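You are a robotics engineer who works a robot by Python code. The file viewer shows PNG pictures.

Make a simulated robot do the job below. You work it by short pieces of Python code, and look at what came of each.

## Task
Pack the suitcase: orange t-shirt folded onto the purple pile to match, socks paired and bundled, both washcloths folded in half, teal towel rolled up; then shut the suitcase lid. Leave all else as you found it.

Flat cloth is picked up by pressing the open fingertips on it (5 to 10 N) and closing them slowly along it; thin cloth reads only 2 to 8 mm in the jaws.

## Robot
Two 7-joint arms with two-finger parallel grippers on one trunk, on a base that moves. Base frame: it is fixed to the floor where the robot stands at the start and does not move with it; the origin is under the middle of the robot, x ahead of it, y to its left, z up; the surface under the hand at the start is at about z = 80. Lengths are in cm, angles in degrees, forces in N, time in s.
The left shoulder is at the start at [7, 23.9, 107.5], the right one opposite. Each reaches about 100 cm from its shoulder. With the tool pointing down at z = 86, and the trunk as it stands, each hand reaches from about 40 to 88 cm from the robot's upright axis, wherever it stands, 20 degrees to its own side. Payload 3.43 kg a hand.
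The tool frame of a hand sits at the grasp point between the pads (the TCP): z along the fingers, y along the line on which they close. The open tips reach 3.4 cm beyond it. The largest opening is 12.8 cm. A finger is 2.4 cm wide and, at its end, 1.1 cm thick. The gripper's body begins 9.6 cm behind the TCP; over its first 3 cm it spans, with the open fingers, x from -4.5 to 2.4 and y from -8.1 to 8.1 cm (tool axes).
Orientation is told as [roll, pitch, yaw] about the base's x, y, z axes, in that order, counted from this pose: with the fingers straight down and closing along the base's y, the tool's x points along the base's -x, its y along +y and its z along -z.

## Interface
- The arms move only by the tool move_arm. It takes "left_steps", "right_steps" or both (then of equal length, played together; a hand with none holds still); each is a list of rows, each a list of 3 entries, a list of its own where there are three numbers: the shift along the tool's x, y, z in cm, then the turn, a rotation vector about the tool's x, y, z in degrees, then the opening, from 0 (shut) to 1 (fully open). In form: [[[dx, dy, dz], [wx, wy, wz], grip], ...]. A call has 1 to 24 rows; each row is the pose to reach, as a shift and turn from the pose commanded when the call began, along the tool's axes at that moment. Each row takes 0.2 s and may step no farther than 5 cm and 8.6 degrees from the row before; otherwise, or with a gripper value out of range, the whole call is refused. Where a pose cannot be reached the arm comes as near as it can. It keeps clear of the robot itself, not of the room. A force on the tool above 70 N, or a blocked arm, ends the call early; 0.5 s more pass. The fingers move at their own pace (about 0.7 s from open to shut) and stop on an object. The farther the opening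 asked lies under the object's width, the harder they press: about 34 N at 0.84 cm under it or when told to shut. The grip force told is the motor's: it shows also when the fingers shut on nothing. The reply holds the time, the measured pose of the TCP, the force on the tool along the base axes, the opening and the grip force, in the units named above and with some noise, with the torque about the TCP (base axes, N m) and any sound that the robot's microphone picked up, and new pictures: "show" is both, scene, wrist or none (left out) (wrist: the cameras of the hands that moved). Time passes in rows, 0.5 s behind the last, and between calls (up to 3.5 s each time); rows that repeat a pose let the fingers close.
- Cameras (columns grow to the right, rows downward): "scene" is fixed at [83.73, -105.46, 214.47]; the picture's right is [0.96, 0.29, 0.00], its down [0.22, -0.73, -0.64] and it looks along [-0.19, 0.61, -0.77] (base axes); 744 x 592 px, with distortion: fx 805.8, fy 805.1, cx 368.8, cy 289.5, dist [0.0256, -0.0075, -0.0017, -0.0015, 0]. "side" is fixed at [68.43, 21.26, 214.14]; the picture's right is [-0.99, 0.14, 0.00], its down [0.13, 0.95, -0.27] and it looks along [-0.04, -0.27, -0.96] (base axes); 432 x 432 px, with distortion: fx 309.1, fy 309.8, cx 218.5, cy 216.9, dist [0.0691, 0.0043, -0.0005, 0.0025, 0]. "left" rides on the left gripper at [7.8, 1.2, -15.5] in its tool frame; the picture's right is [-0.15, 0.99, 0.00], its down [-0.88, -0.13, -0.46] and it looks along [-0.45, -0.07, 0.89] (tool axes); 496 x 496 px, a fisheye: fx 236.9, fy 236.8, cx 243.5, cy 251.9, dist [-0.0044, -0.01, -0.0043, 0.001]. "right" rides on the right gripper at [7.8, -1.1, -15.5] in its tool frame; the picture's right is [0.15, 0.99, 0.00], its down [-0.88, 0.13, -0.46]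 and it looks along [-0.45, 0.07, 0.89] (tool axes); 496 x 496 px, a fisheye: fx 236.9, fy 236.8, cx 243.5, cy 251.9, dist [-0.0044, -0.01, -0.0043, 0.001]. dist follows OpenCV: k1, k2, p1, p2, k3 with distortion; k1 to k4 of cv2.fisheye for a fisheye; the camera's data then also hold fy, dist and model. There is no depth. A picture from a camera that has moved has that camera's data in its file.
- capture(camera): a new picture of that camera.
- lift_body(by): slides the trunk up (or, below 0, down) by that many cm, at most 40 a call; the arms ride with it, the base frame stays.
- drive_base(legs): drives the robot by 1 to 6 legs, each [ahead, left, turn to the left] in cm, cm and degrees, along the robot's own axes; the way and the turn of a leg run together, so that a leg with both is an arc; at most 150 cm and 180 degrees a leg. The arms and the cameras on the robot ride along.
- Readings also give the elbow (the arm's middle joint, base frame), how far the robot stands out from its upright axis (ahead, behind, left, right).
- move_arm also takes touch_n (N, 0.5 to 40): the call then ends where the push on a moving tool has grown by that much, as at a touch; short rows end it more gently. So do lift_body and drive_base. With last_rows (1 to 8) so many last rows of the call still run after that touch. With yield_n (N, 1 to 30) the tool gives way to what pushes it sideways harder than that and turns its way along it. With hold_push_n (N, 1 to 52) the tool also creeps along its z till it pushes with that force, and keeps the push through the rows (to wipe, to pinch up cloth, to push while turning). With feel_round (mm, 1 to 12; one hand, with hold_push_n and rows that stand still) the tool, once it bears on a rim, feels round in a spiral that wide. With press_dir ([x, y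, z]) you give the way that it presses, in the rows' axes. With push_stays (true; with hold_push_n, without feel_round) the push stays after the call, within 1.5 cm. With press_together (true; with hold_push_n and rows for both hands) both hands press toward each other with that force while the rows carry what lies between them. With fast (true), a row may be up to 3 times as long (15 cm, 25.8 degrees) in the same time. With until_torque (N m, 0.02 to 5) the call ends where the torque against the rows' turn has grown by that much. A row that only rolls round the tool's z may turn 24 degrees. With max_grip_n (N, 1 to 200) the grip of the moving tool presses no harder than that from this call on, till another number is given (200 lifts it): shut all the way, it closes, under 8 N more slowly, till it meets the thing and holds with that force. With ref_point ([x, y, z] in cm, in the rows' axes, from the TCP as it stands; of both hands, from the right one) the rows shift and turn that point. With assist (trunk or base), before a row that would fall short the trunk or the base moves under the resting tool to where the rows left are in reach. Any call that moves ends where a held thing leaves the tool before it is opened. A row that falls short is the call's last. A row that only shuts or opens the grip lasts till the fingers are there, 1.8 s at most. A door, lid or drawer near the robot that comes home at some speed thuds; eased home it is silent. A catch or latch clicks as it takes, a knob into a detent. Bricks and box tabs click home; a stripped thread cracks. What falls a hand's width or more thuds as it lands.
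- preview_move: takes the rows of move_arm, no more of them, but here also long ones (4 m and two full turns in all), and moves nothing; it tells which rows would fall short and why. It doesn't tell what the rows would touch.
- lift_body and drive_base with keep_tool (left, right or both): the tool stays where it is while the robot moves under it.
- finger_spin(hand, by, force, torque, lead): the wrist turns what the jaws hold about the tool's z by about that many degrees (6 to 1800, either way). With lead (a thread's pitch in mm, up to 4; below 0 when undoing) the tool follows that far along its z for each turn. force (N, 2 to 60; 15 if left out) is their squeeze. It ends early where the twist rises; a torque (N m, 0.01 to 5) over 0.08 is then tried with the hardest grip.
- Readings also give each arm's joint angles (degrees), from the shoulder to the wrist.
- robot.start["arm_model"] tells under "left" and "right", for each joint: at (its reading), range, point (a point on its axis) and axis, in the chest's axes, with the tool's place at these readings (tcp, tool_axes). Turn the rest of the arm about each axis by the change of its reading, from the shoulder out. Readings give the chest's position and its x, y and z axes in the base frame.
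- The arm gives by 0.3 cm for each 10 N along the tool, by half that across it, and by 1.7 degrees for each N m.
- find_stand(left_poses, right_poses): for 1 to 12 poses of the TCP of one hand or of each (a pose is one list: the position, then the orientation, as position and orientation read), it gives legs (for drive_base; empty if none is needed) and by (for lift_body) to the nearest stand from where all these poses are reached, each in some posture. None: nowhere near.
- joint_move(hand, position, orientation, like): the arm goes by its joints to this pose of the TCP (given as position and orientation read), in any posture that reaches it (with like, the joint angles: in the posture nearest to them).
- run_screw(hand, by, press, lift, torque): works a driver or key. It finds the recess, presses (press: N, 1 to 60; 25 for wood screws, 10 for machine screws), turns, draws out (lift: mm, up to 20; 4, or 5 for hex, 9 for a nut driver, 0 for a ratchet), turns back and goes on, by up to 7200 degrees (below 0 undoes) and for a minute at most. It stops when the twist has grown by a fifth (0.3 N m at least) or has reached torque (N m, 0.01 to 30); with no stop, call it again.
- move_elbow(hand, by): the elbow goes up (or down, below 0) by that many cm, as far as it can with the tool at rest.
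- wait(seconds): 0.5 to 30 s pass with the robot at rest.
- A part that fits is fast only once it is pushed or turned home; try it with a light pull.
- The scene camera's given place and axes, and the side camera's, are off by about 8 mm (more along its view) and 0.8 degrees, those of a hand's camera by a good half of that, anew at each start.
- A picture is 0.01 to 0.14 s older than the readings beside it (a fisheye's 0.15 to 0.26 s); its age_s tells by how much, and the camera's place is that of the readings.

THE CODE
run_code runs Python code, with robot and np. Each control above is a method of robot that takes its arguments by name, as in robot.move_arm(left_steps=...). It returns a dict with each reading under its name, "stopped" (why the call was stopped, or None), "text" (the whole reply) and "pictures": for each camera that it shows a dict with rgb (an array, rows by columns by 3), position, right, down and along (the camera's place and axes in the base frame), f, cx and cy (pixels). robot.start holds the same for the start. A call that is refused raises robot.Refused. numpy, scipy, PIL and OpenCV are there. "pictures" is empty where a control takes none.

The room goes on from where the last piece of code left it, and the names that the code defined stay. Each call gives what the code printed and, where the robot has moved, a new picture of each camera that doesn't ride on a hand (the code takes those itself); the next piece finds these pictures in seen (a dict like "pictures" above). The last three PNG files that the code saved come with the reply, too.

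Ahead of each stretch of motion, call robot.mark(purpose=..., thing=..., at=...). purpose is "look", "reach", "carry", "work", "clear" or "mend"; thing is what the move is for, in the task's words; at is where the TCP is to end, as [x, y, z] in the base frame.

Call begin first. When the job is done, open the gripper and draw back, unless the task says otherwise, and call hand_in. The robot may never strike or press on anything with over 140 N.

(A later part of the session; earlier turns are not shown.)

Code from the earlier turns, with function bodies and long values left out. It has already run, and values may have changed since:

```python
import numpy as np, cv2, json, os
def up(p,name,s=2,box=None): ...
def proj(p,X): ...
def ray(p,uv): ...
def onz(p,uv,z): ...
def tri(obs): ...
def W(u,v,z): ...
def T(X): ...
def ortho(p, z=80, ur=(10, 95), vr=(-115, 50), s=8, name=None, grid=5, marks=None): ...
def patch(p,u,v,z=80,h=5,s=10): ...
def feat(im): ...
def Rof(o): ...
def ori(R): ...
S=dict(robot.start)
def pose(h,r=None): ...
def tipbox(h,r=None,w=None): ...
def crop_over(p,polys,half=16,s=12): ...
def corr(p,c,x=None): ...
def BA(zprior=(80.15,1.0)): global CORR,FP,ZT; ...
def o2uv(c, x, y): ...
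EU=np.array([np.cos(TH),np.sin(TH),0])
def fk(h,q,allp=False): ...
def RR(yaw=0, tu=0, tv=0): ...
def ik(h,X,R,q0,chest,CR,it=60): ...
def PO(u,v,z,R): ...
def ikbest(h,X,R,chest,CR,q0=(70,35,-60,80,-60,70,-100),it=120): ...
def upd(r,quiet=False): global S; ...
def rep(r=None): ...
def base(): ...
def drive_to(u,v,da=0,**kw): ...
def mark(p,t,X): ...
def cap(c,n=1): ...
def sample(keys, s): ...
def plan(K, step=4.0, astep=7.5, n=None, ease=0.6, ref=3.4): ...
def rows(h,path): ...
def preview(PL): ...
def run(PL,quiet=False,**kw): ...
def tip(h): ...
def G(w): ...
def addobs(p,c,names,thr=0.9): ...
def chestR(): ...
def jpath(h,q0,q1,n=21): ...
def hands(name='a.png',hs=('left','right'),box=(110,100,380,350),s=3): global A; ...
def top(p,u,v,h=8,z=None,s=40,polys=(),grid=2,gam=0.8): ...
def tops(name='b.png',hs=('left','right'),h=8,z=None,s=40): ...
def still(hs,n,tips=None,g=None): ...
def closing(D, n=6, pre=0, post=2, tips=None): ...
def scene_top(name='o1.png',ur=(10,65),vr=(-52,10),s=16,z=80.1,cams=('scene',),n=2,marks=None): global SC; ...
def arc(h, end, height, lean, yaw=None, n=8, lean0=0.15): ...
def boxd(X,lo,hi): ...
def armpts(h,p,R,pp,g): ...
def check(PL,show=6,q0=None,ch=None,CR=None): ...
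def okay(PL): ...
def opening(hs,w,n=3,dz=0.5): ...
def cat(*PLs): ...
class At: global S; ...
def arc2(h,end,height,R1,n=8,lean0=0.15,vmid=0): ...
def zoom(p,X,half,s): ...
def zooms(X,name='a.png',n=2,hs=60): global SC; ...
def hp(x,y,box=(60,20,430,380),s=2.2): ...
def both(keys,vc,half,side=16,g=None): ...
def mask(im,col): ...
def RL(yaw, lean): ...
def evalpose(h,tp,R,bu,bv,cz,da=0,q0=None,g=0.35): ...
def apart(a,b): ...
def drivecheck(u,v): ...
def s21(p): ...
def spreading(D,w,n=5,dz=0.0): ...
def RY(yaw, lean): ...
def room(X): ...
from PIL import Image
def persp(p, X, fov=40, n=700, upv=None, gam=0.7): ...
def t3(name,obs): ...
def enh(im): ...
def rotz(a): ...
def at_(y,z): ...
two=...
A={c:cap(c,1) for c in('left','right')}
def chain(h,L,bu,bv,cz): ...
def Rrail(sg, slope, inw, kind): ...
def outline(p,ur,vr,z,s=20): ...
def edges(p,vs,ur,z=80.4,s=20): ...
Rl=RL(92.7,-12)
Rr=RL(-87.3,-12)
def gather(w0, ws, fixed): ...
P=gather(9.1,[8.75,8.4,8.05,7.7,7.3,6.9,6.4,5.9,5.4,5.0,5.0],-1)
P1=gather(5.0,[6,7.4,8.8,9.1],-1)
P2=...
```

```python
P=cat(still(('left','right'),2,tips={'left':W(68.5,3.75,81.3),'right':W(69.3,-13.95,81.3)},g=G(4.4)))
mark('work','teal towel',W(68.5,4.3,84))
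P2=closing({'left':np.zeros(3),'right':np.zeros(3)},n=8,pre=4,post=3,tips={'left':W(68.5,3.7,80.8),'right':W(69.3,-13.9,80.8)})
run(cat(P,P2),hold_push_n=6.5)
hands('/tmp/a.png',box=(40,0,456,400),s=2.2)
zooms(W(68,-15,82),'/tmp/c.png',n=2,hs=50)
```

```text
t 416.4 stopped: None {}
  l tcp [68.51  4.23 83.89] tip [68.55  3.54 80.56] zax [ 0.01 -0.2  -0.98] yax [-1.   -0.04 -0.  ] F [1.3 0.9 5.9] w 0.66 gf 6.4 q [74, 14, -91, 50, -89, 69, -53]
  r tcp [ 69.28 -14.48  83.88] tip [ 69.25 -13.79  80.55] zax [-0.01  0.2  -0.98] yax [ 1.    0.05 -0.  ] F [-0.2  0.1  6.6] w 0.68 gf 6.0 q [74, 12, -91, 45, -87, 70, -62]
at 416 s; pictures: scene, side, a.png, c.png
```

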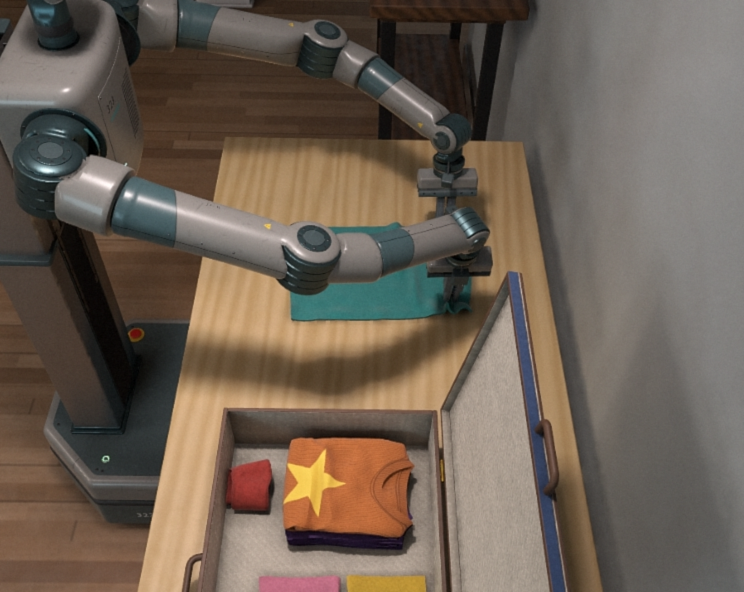

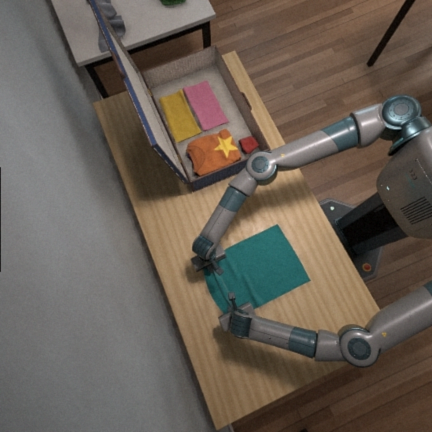

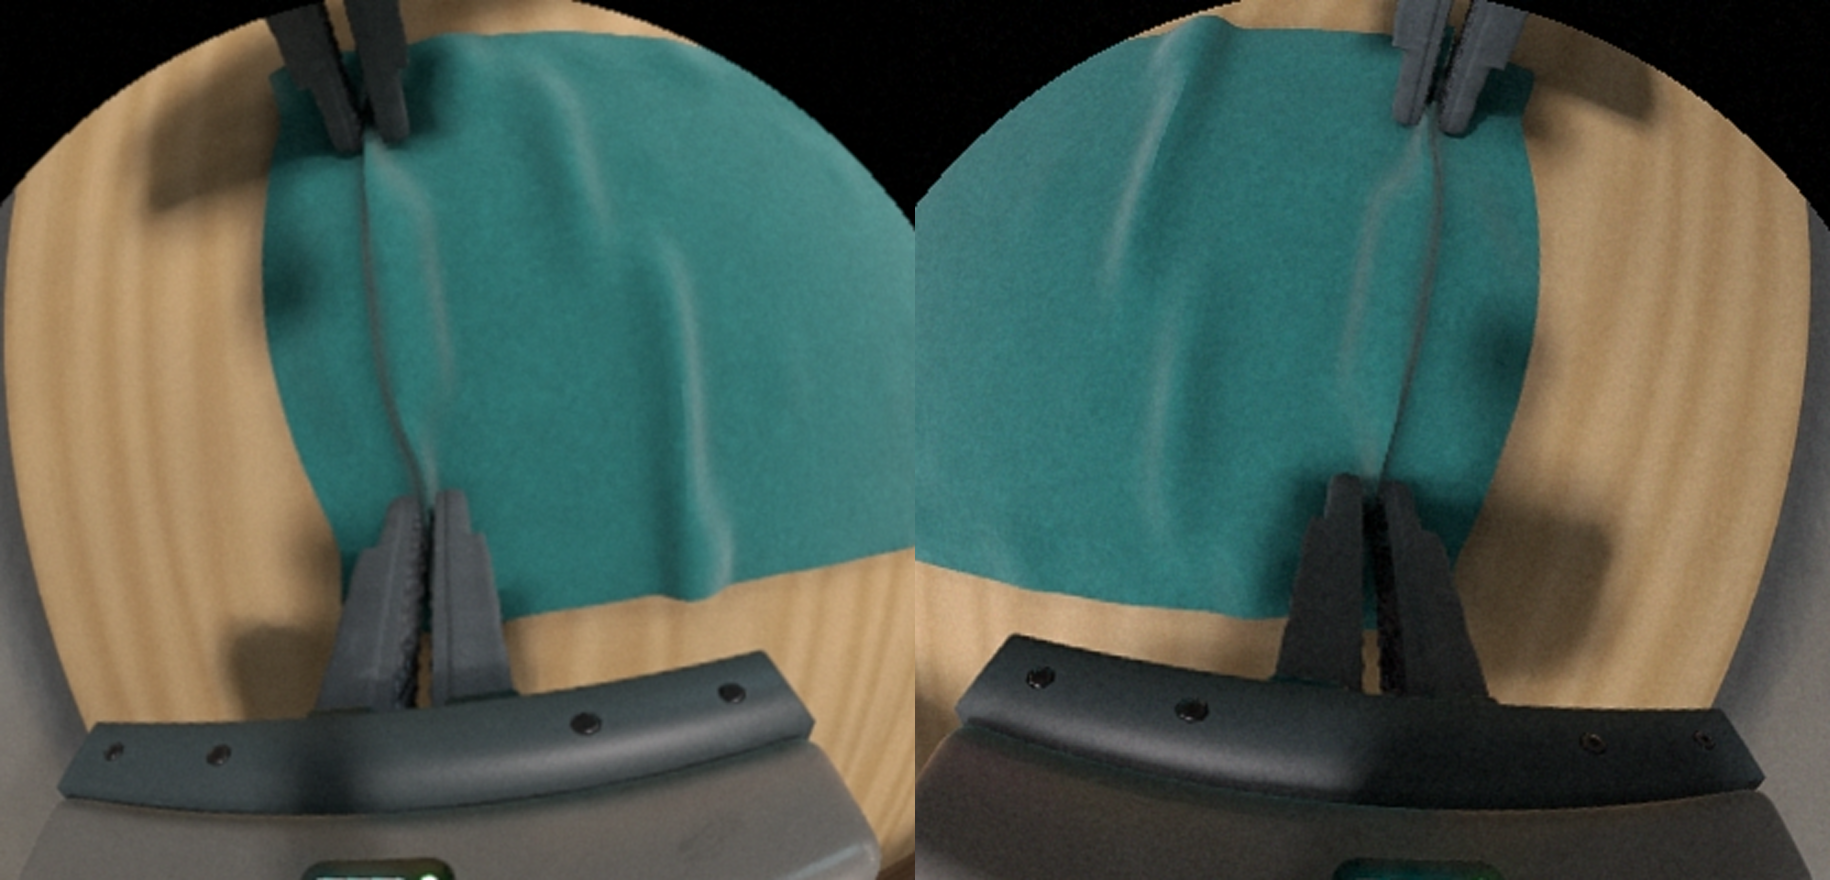

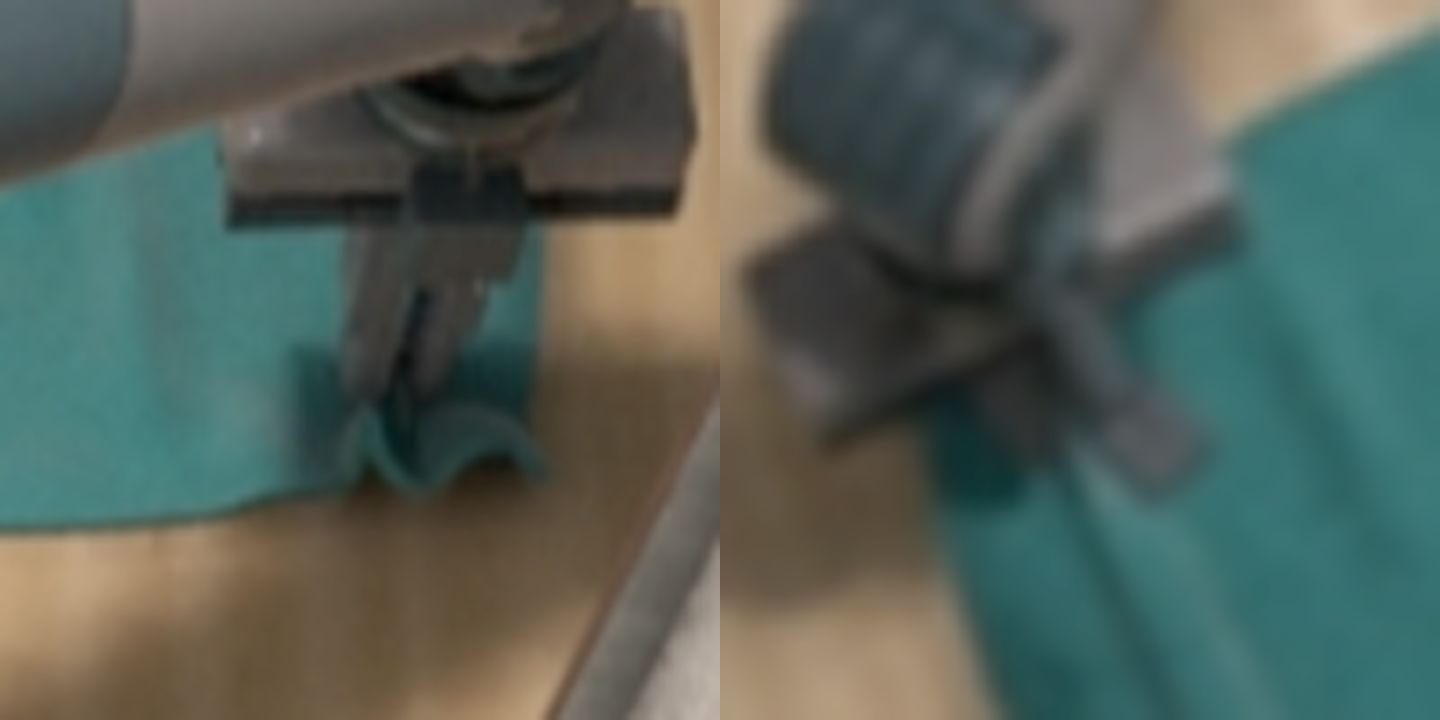

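```python
PL=plan(two([(69,86,-2),(68,98,-8),(69,110,-14),(71,120,-18)],-5,8.8,side=12),step=2.8)
print(len(PL['left']))
if okay(PL):
    mark('work','teal towel',PL['left'][-1][0])
    run(PL)
```

```text
16
 chk left ikerr 0.0 margin (32, np.int64(6)) {} qend [103, 22, -85, 71, -88, 83, -40]
 chk right ikerr 0.0 margin (33, np.int64(6)) {} qend [103, 23, -85, 71, -87, 82, -41]
 chk arms apart 4.4 row 0
16 rows: every row is in reach
t 420.1 stopped: None {}
  l tcp [ 70.27   4.56 122.84] tip [ 71.28   3.87 119.67] zax [ 0.3  -0.2  -0.93] yax [-0.95 -0.03 -0.3 ] F [ 0.5 -0.8 -0.6] w 0.57 gf 4.1 q [102, 22, -83, 71, -89, 84, -40]
  r tcp [ 70.08 -14.54 122.82] tip [ 71.11 -13.84 119.66] zax [ 0.3   0.2  -0.93] yax [ 0.95 -0.03  0.3 ] F [ 0.4  0.1 -0.7] w 0.4 gf 33.8 q [103, 23, -85, 72, -88, 83, -40]
at 420 s; pictures: scene, side
```

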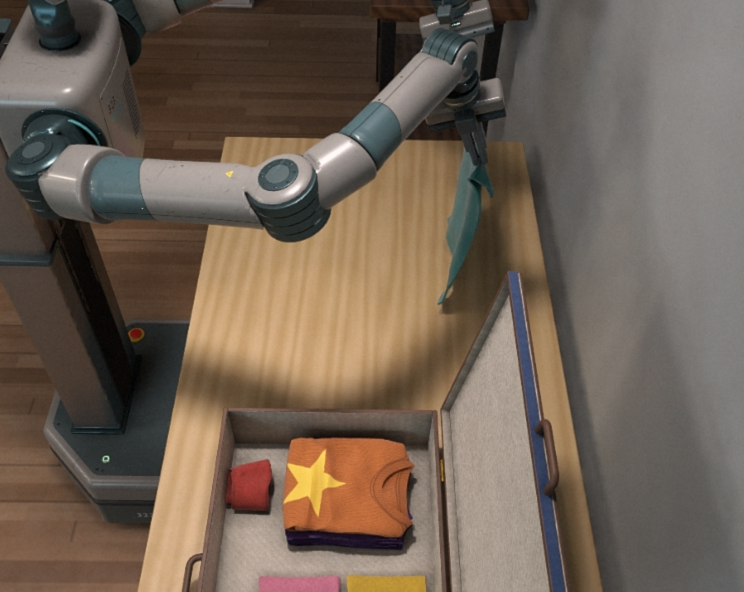

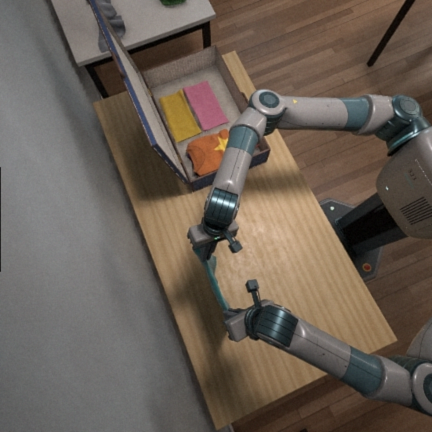

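```python
A={c:cap(c,1) for c in('left','right')};SC={c:cap(c,1) for c in('scene','side')}
X=W(71,-5,112)
V=[persp(A['left'],X,70,900,upv=EU),persp(A['right'],X,70,900,upv=EU),persp(SC['scene'],W(71,-5,102),20,900),persp(SC['scene'],W(71,-17,118),6,900)]
Image.fromarray(np.hstack([v['rgb'] for v in V[:2]])).save('/tmp/a.png')
Image.fromarray(np.hstack([v['rgb'] for v in V[2:]])).save('/tmp/b.png')
```

```text
at 424 s; pictures: a.png, b.png
```

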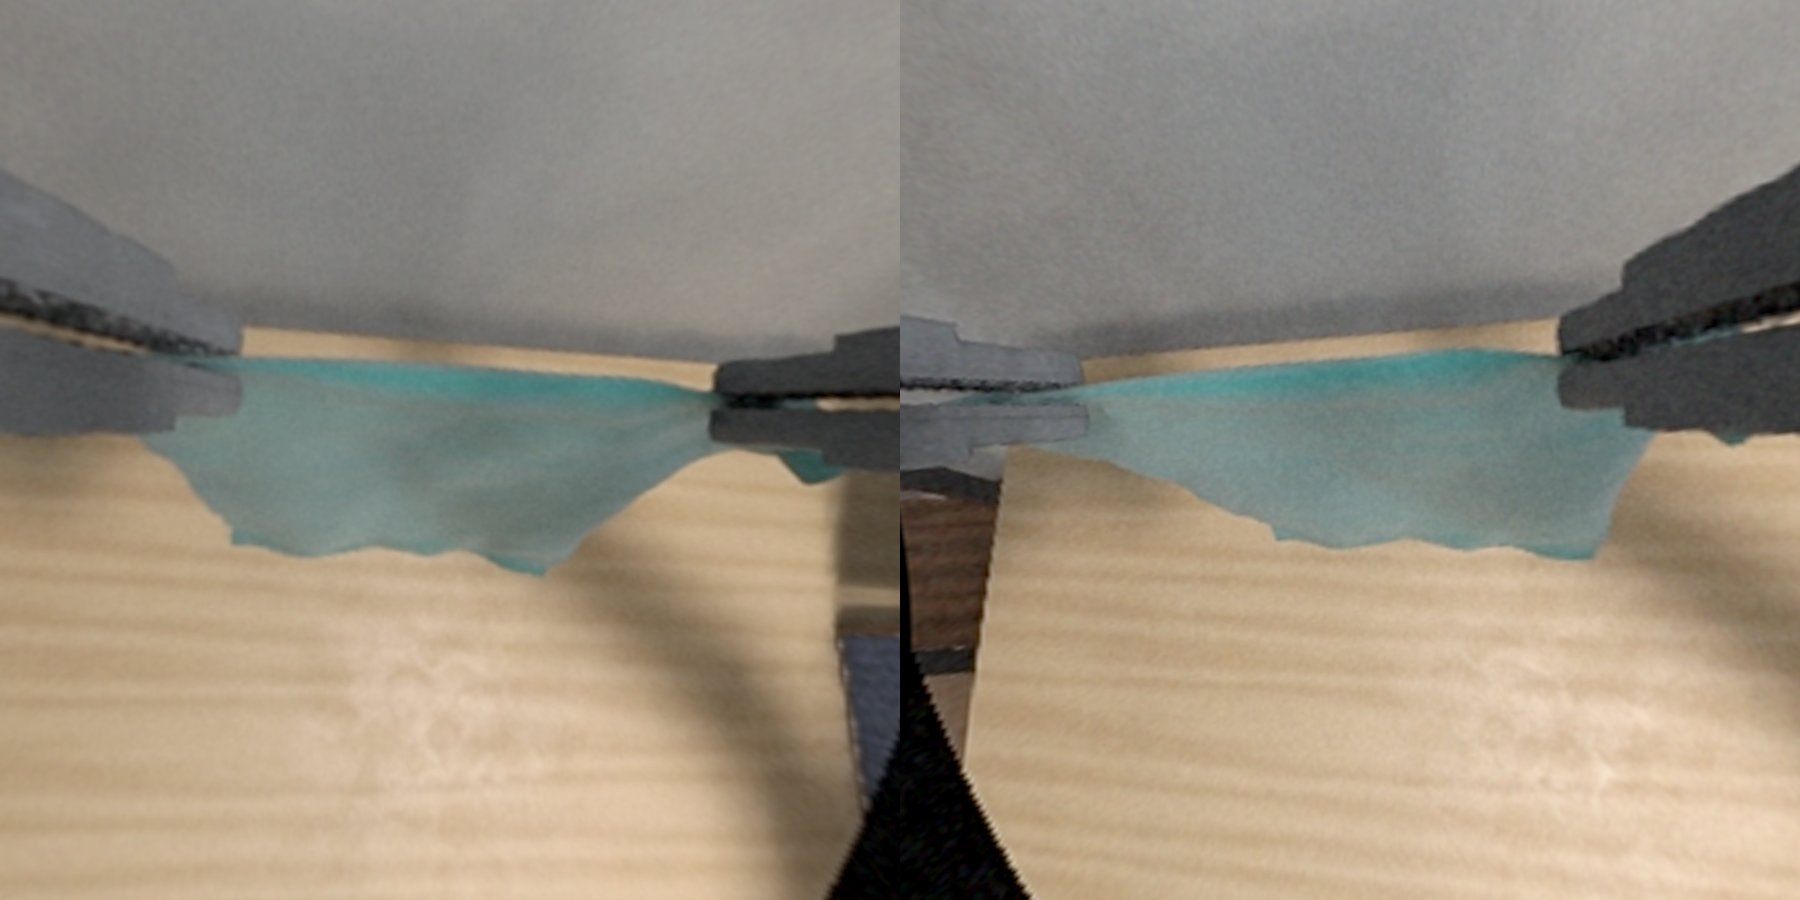

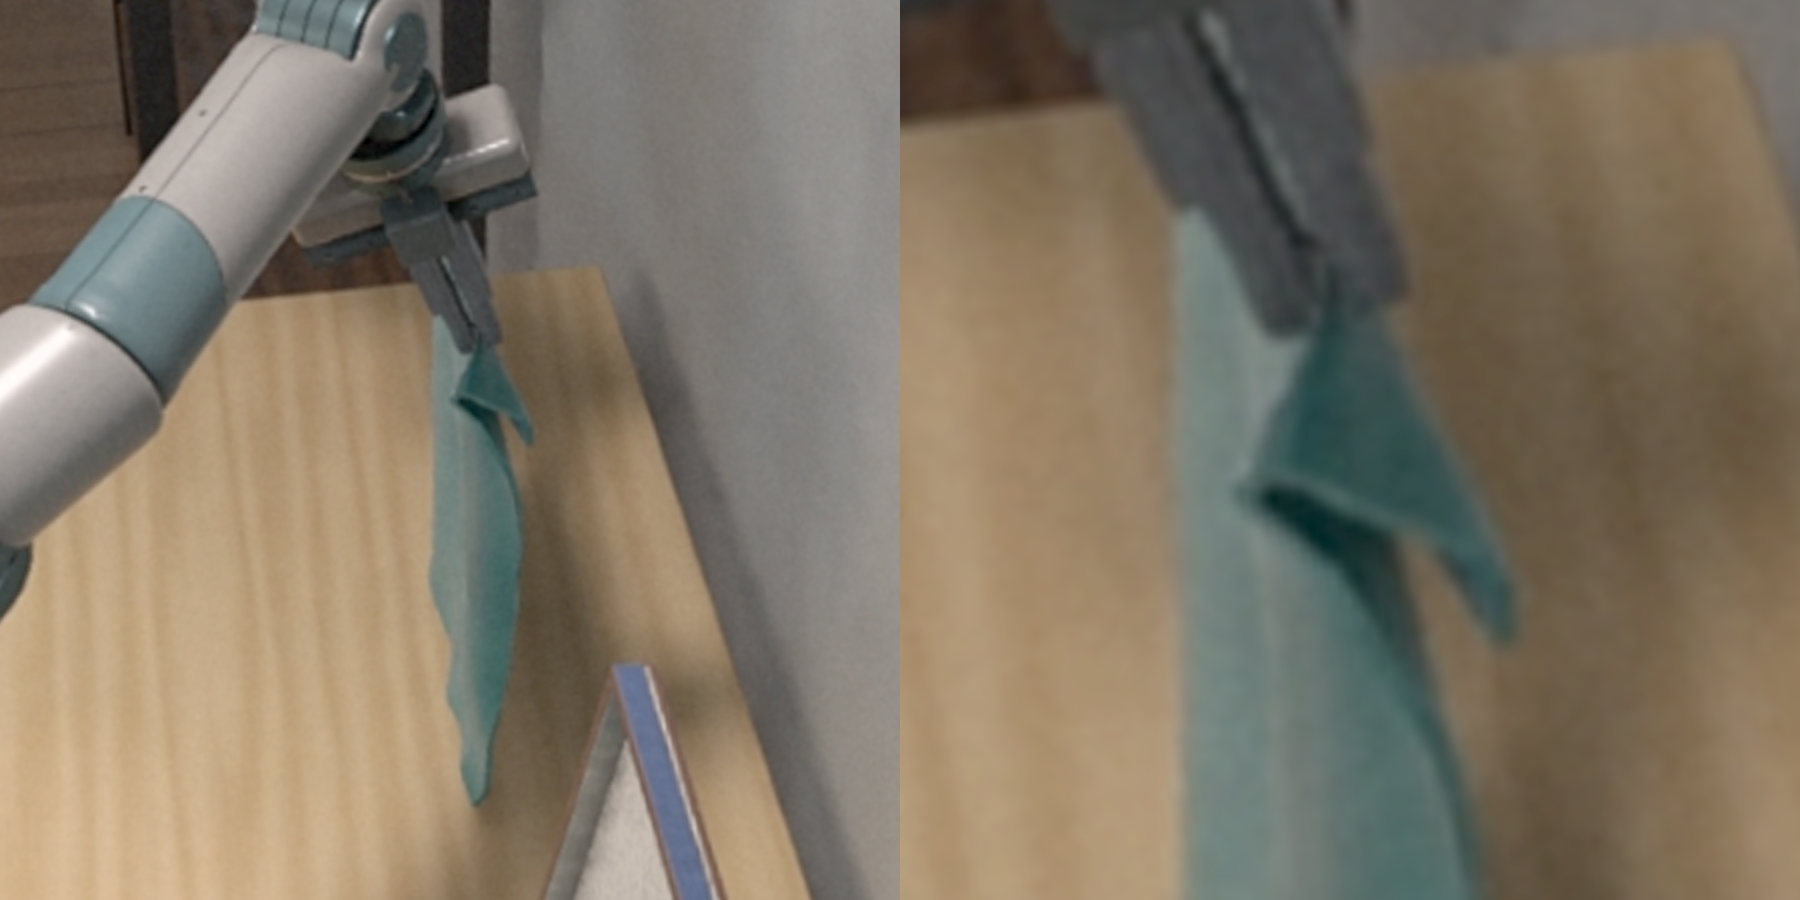

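```python
P1=plan(two([(73,124,-22)],-5,8.85,side=12),n=5)
run(P1)
A={c:cap(c,1) for c in('left','right')};SC={c:cap(c,1) for c in('scene',)}
V=[persp(A['left'],W(72,-5,100),60,700,upv=EU),persp(SC['scene'],W(72,-5,92),14,700)]
Image.fromarray(np.hstack([v['rgb'] for v in V[:2]])).save('/tmp/a.png')
```

```text
t 426.7 stopped: None {}
  l tcp [ 71.7    4.54 127.05] tip [ 72.97   3.84 123.98] zax [ 0.37 -0.21 -0.9 ] yax [-0.93 -0.04 -0.37] F [-0.3 -1.1 -1. ] w 0.57 gf 3.2 q [105, 21, -82, 69, -90, 83, -41]
  r tcp [ 71.77 -14.6  127.04] tip [ 73.02 -13.91 123.96] zax [ 0.37  0.2  -0.91] yax [ 0.93 -0.04  0.37] F [ 0.6  0.1 -0.9] w 0.4 gf 34.0 q [106, 22, -84, 68, -89, 83, -42]
at 428 s; pictures: scene, side, a.png
```

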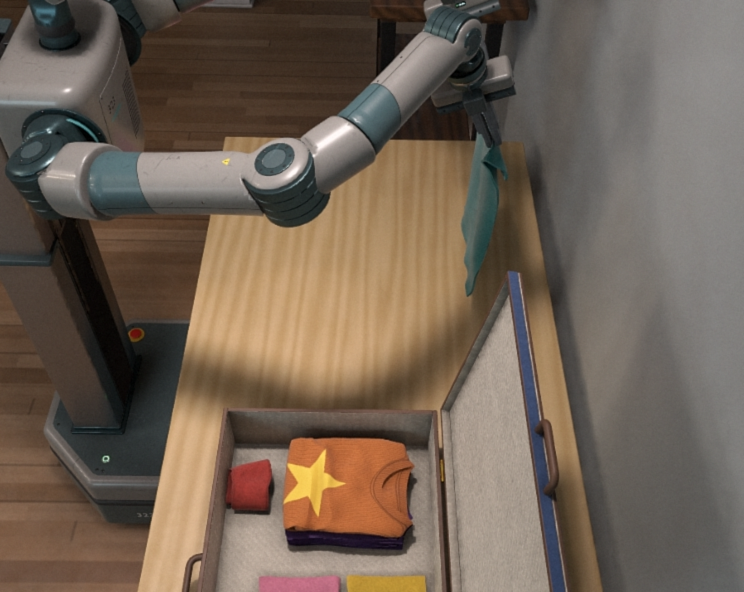

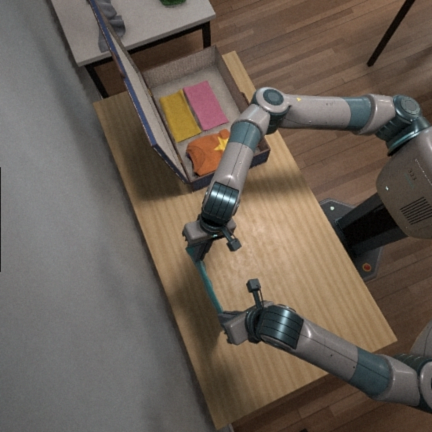

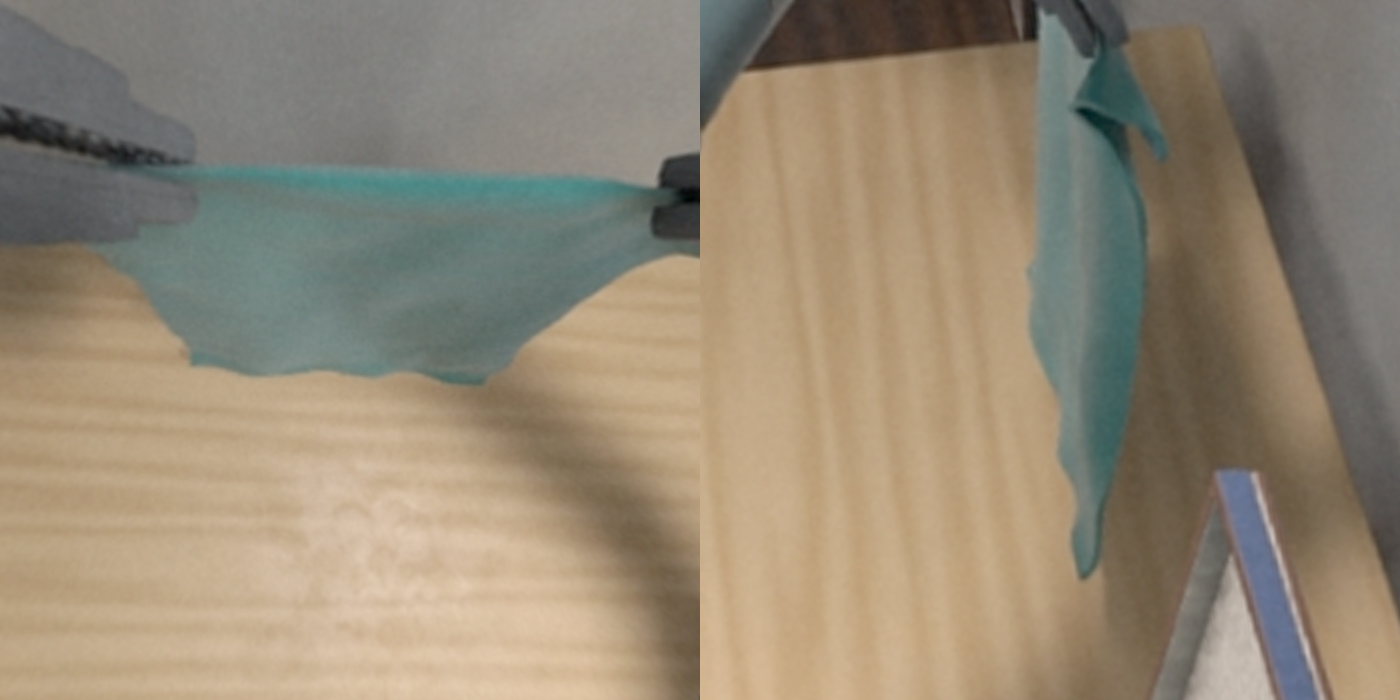

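```python
PL=plan(two([(70.5,119.5,-22),(64,115,-22),(54,106.5,-20),(44,97,-14),(36,89,-5),(34,87,0)],-5,8.85,side=12),step=2.6)
print(len(PL['left']))
if okay(PL):
    mark('work','teal towel',PL['left'][-1][0])
    run(PL)
    hands('/tmp/a.png',box=(20,0,476,400),s=2)
    scene_top('/tmp/o1.png',ur=(25,80),vr=(-25,15),s=18,z=80.3,cams=('scene','side'),n=3)
```

```text
23
 chk left ikerr 0.1 margin (11, np.int64(4)) {} qend [76, 38, -99, 132, -112, 72, 6]
 chk right ikerr 0.1 margin (10, np.int64(4)) {} qend [77, 39, -101, 132, -112, 71, 6]
 chk arms apart 4.4 row 3
23 rows: every row is in reach
t 434.6 stopped: None {}
  l tcp [34.04  4.64 90.25] tip [34.04  3.93 86.93] zax [-0.   -0.21 -0.98] yax [-1.  0.  0.] F [1.3 0.6 0.6] w 0.57 gf 3.3 q [77, 38, -101, 132, -112, 71, 6]
  r tcp [ 34.14 -14.42  90.22] tip [ 34.15 -13.69  86.9 ] zax [ 0.    0.21 -0.98] yax [ 1. -0.  0.] F [ 0.2  0.8 -0.1] w 0.4 gf 33.7 q [77, 39, -101, 132, -112, 70, 6]
at 435 s; pictures: scene, side, a.png, o1.png
```

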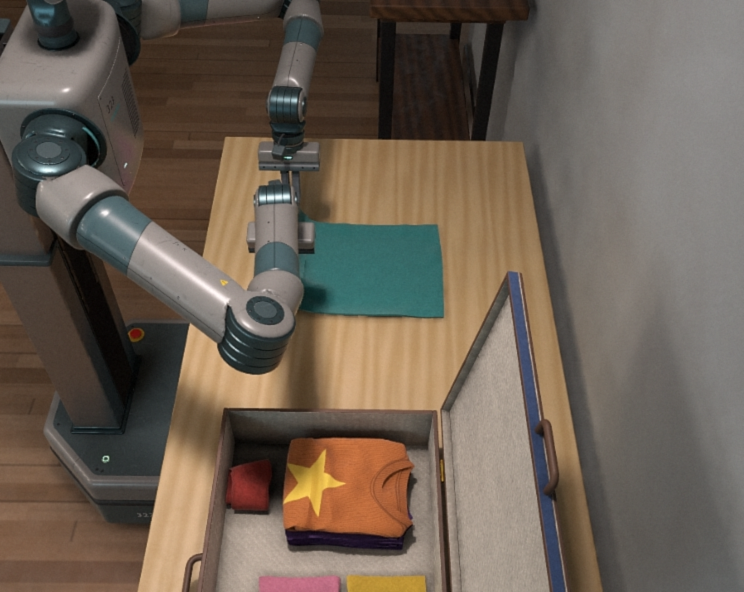

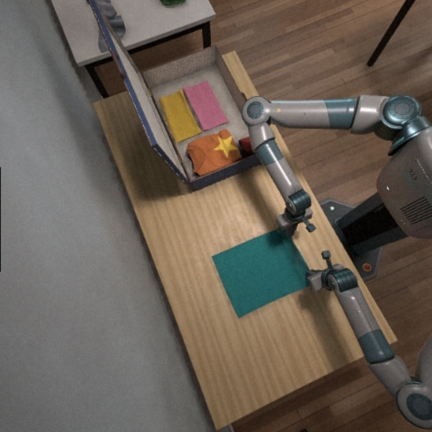

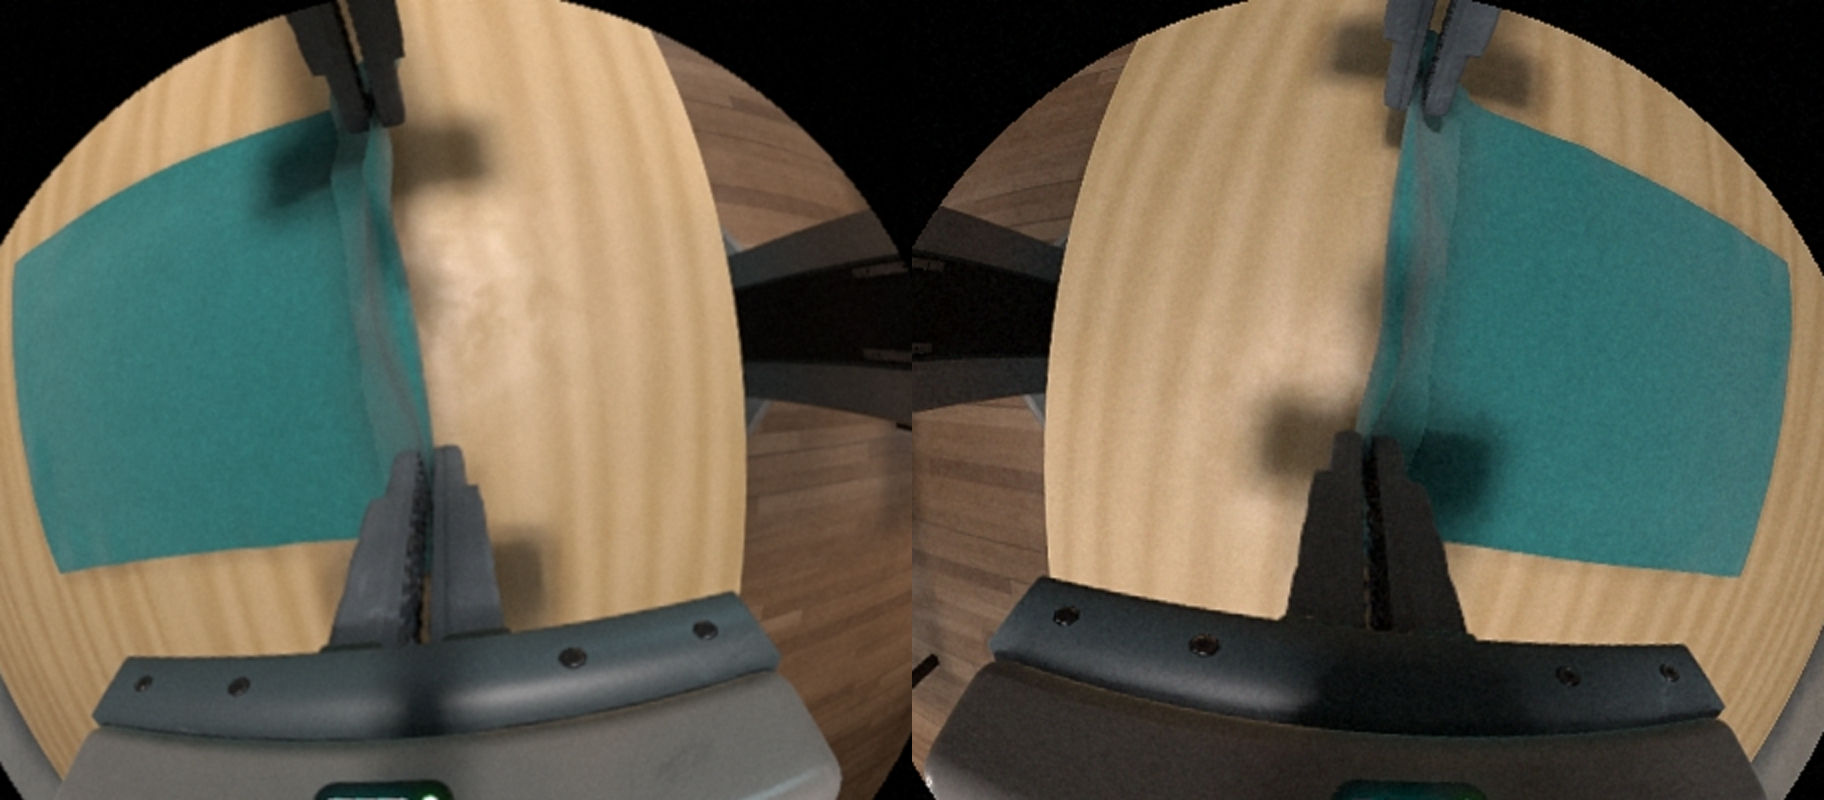

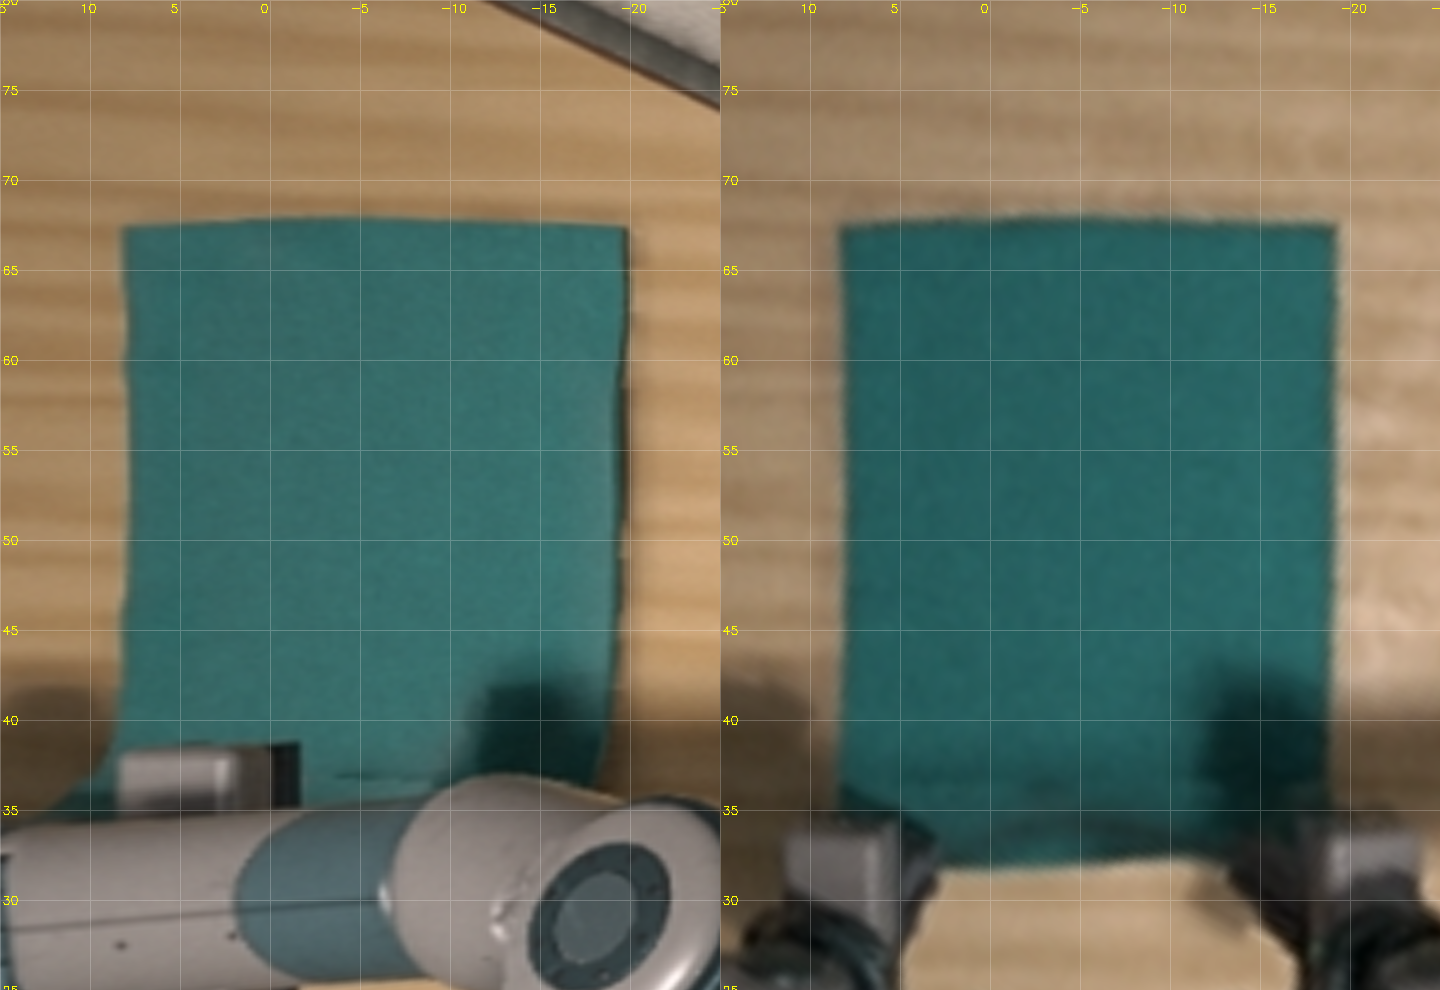

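```python
PL=plan(two([(36.2,87,18),(37.8,85.6,33),(39.2,83.8,43),(40.6,82.4,48)],-5,8.85,side=12),step=1.5,astep=6)
print(len(PL['left']))
def look(u,z=82,vc=-5.5,h=17,name='/tmp/b.png'):
    global A,SC
    A={c:cap(c,2) for c in('left','right')};SC={c:cap(c,3) for c in('scene','side')}
    a=np.hstack([persp(A[c],W(u,vc,z),75,800,upv=EU,gam=0.75)['rgb'] for c in('left','right')])
    b=np.hstack([persp(SC['scene'],W(u,vc-9,z),7,800)['rgb'],(255*(ortho(SC['side'],z=z,ur=(u-17,u+17),vr=(vc-17,vc+17),s=800/34)[:800,:800]/255.)**0.7).astype(np.uint8)])
    Image.fromarray(a).save('/tmp/a.png');Image.fromarray(b).save(name)
if okay(PL):
    mark('work','teal towel',PL['left'][-1][0])
    run(PL)
    look(40)
```

```text
11
 chk left ikerr 0.0 margin (15, np.int64(4)) {'table': (4.0, 'body', 10)} qend [70, 20, -98, 67, -59, 94, -46]
 chk right ikerr 0.0 margin (15, np.int64(4)) {'table': (4.0, 'body', 10)} qend [70, 21, -99, 67, -59, 94, -47]
 chk arms apart 4.0 row 10
11 rows: every row is in reach
t 437.4 stopped: None {}
  l tcp [43.15  4.49 84.61] tip [40.65  3.86 82.39] zax [-0.73 -0.19 -0.65] yax [-0.67  0.08  0.74] F [1.9 3.6 1.9] w 0.39 gf 33.8 q [69, 21, -96, 68, -61, 94, -45]
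  r tcp [ 43.05 -14.52  84.63] tip [ 40.55 -13.9   82.41] zax [-0.74  0.18 -0.65] yax [ 0.67  0.07 -0.74] F [-1.3  2.3 -0.9] w 0.4 gf 33.5 q [69, 21, -97, 69, -60, 95, -45]
at 437 s; pictures: scene, side, a.png, b.png
```

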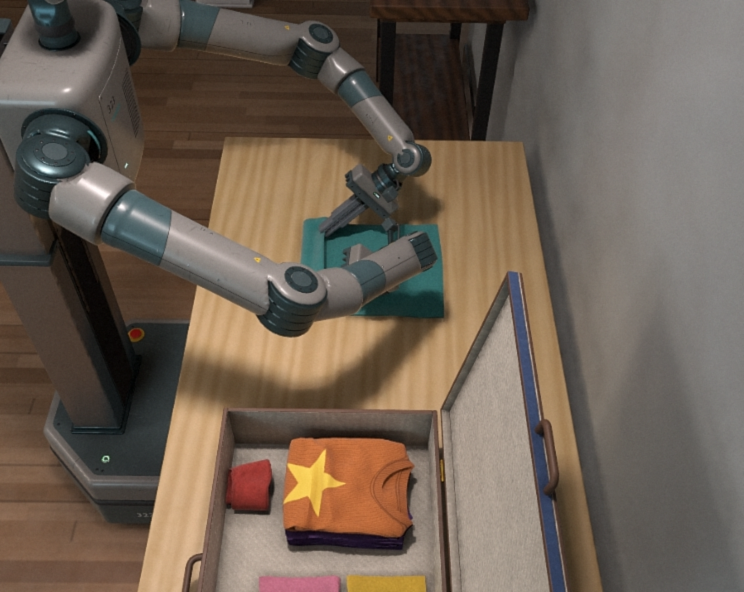

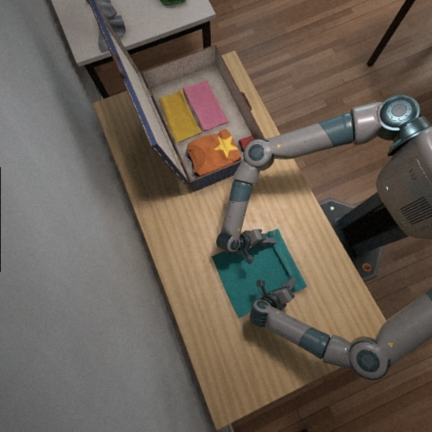

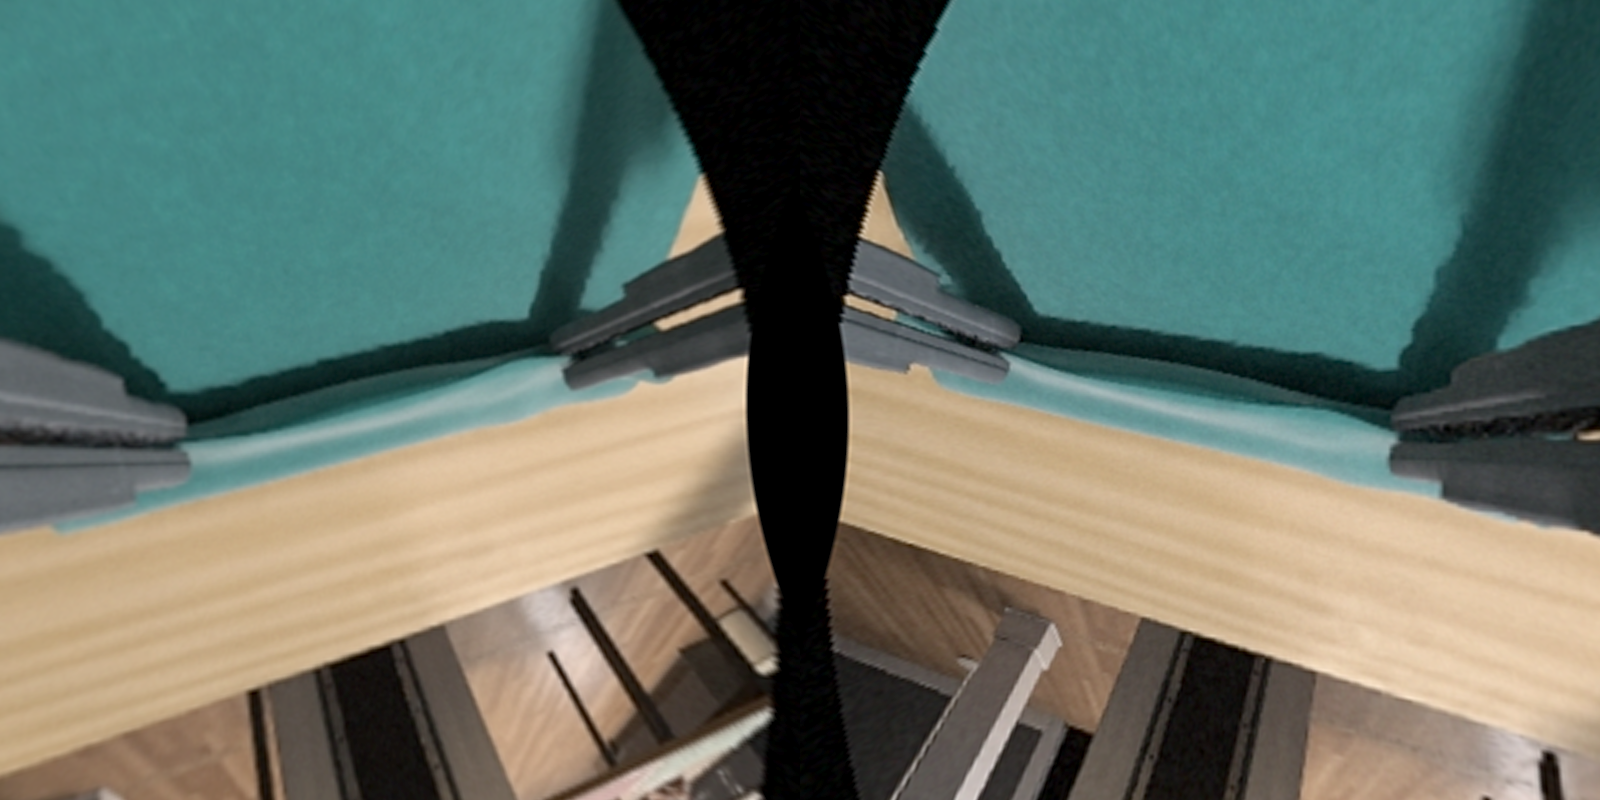

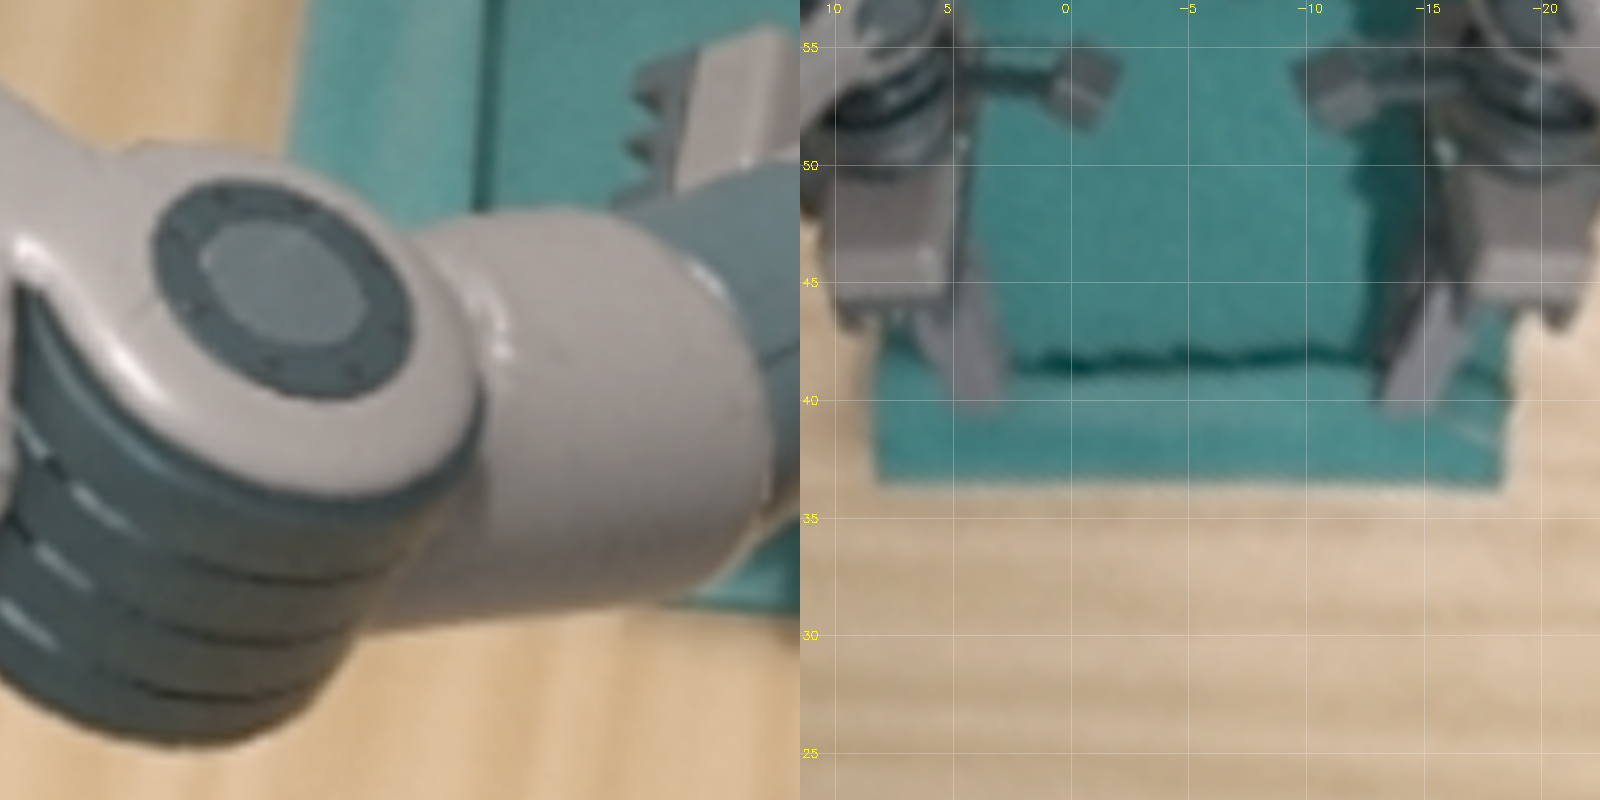

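```python
def release(w=2.6,out=3.8):
    P={}
    for h in('left','right'):
        p,R=pose(h);y=R[:,1]*np.sign(R[2,1]);w0=S[h+'_grip_width']
        q=p+y*(w-w0)/2*0.9
        P[h]=[(p+(q-p)*0.5,R,G(w*0.6)),(q,R,G(w)),(q,R,G(w)),(q,R,G(w)),(q-R[:,2]*out*0.35,R,G(w)),(q-R[:,2]*out,R,G(w))]
    return P
P1=release()
with At(P1):
    P2=plan(two([(42.5,88,28),(38.5,87.5,0)],-5.5,8.6,side=12,g=G(4.4)))
P=cat(P1,P2)
if okay(P):
    mark('clear','teal towel',P['left'][-1][0])
    run(P)
    look(40)
```

```text
chk left ikerr 0.0 margin (17, np.int64(6)) {'table': (4.5, 'body', 0)} qend [80, 36, -101, 124, -107, 69, 0]
 chk right ikerr 0.0 margin (17, np.int64(6)) {'table': (4.5, 'body', 0)} qend [80, 38, -101, 125, -106, 68, -2]
 chk arms apart 3.9 row 10
14 rows: every row is in reach
t 440.9 stopped: None {}
  l tcp [38.52  3.8  90.79] tip [38.51  3.11 87.46] zax [-0.   -0.2  -0.98] yax [-1.  0.  0.] F [0.1 0.6 0.5] w 4.39 gf 0.0 q [81, 36, -102, 124, -106, 68, 1]
  r tcp [ 38.5  -14.88  90.85] tip [ 38.51 -14.17  87.53] zax [ 0.    0.21 -0.98] yax [ 1. -0.  0.] F [ 0.5  0.6 -0.2] w 4.41 gf 0.1 q [80, 38, -101, 125, -107, 68, -1]
at 441 s; pictures: scene, side, a.png, b.png
```

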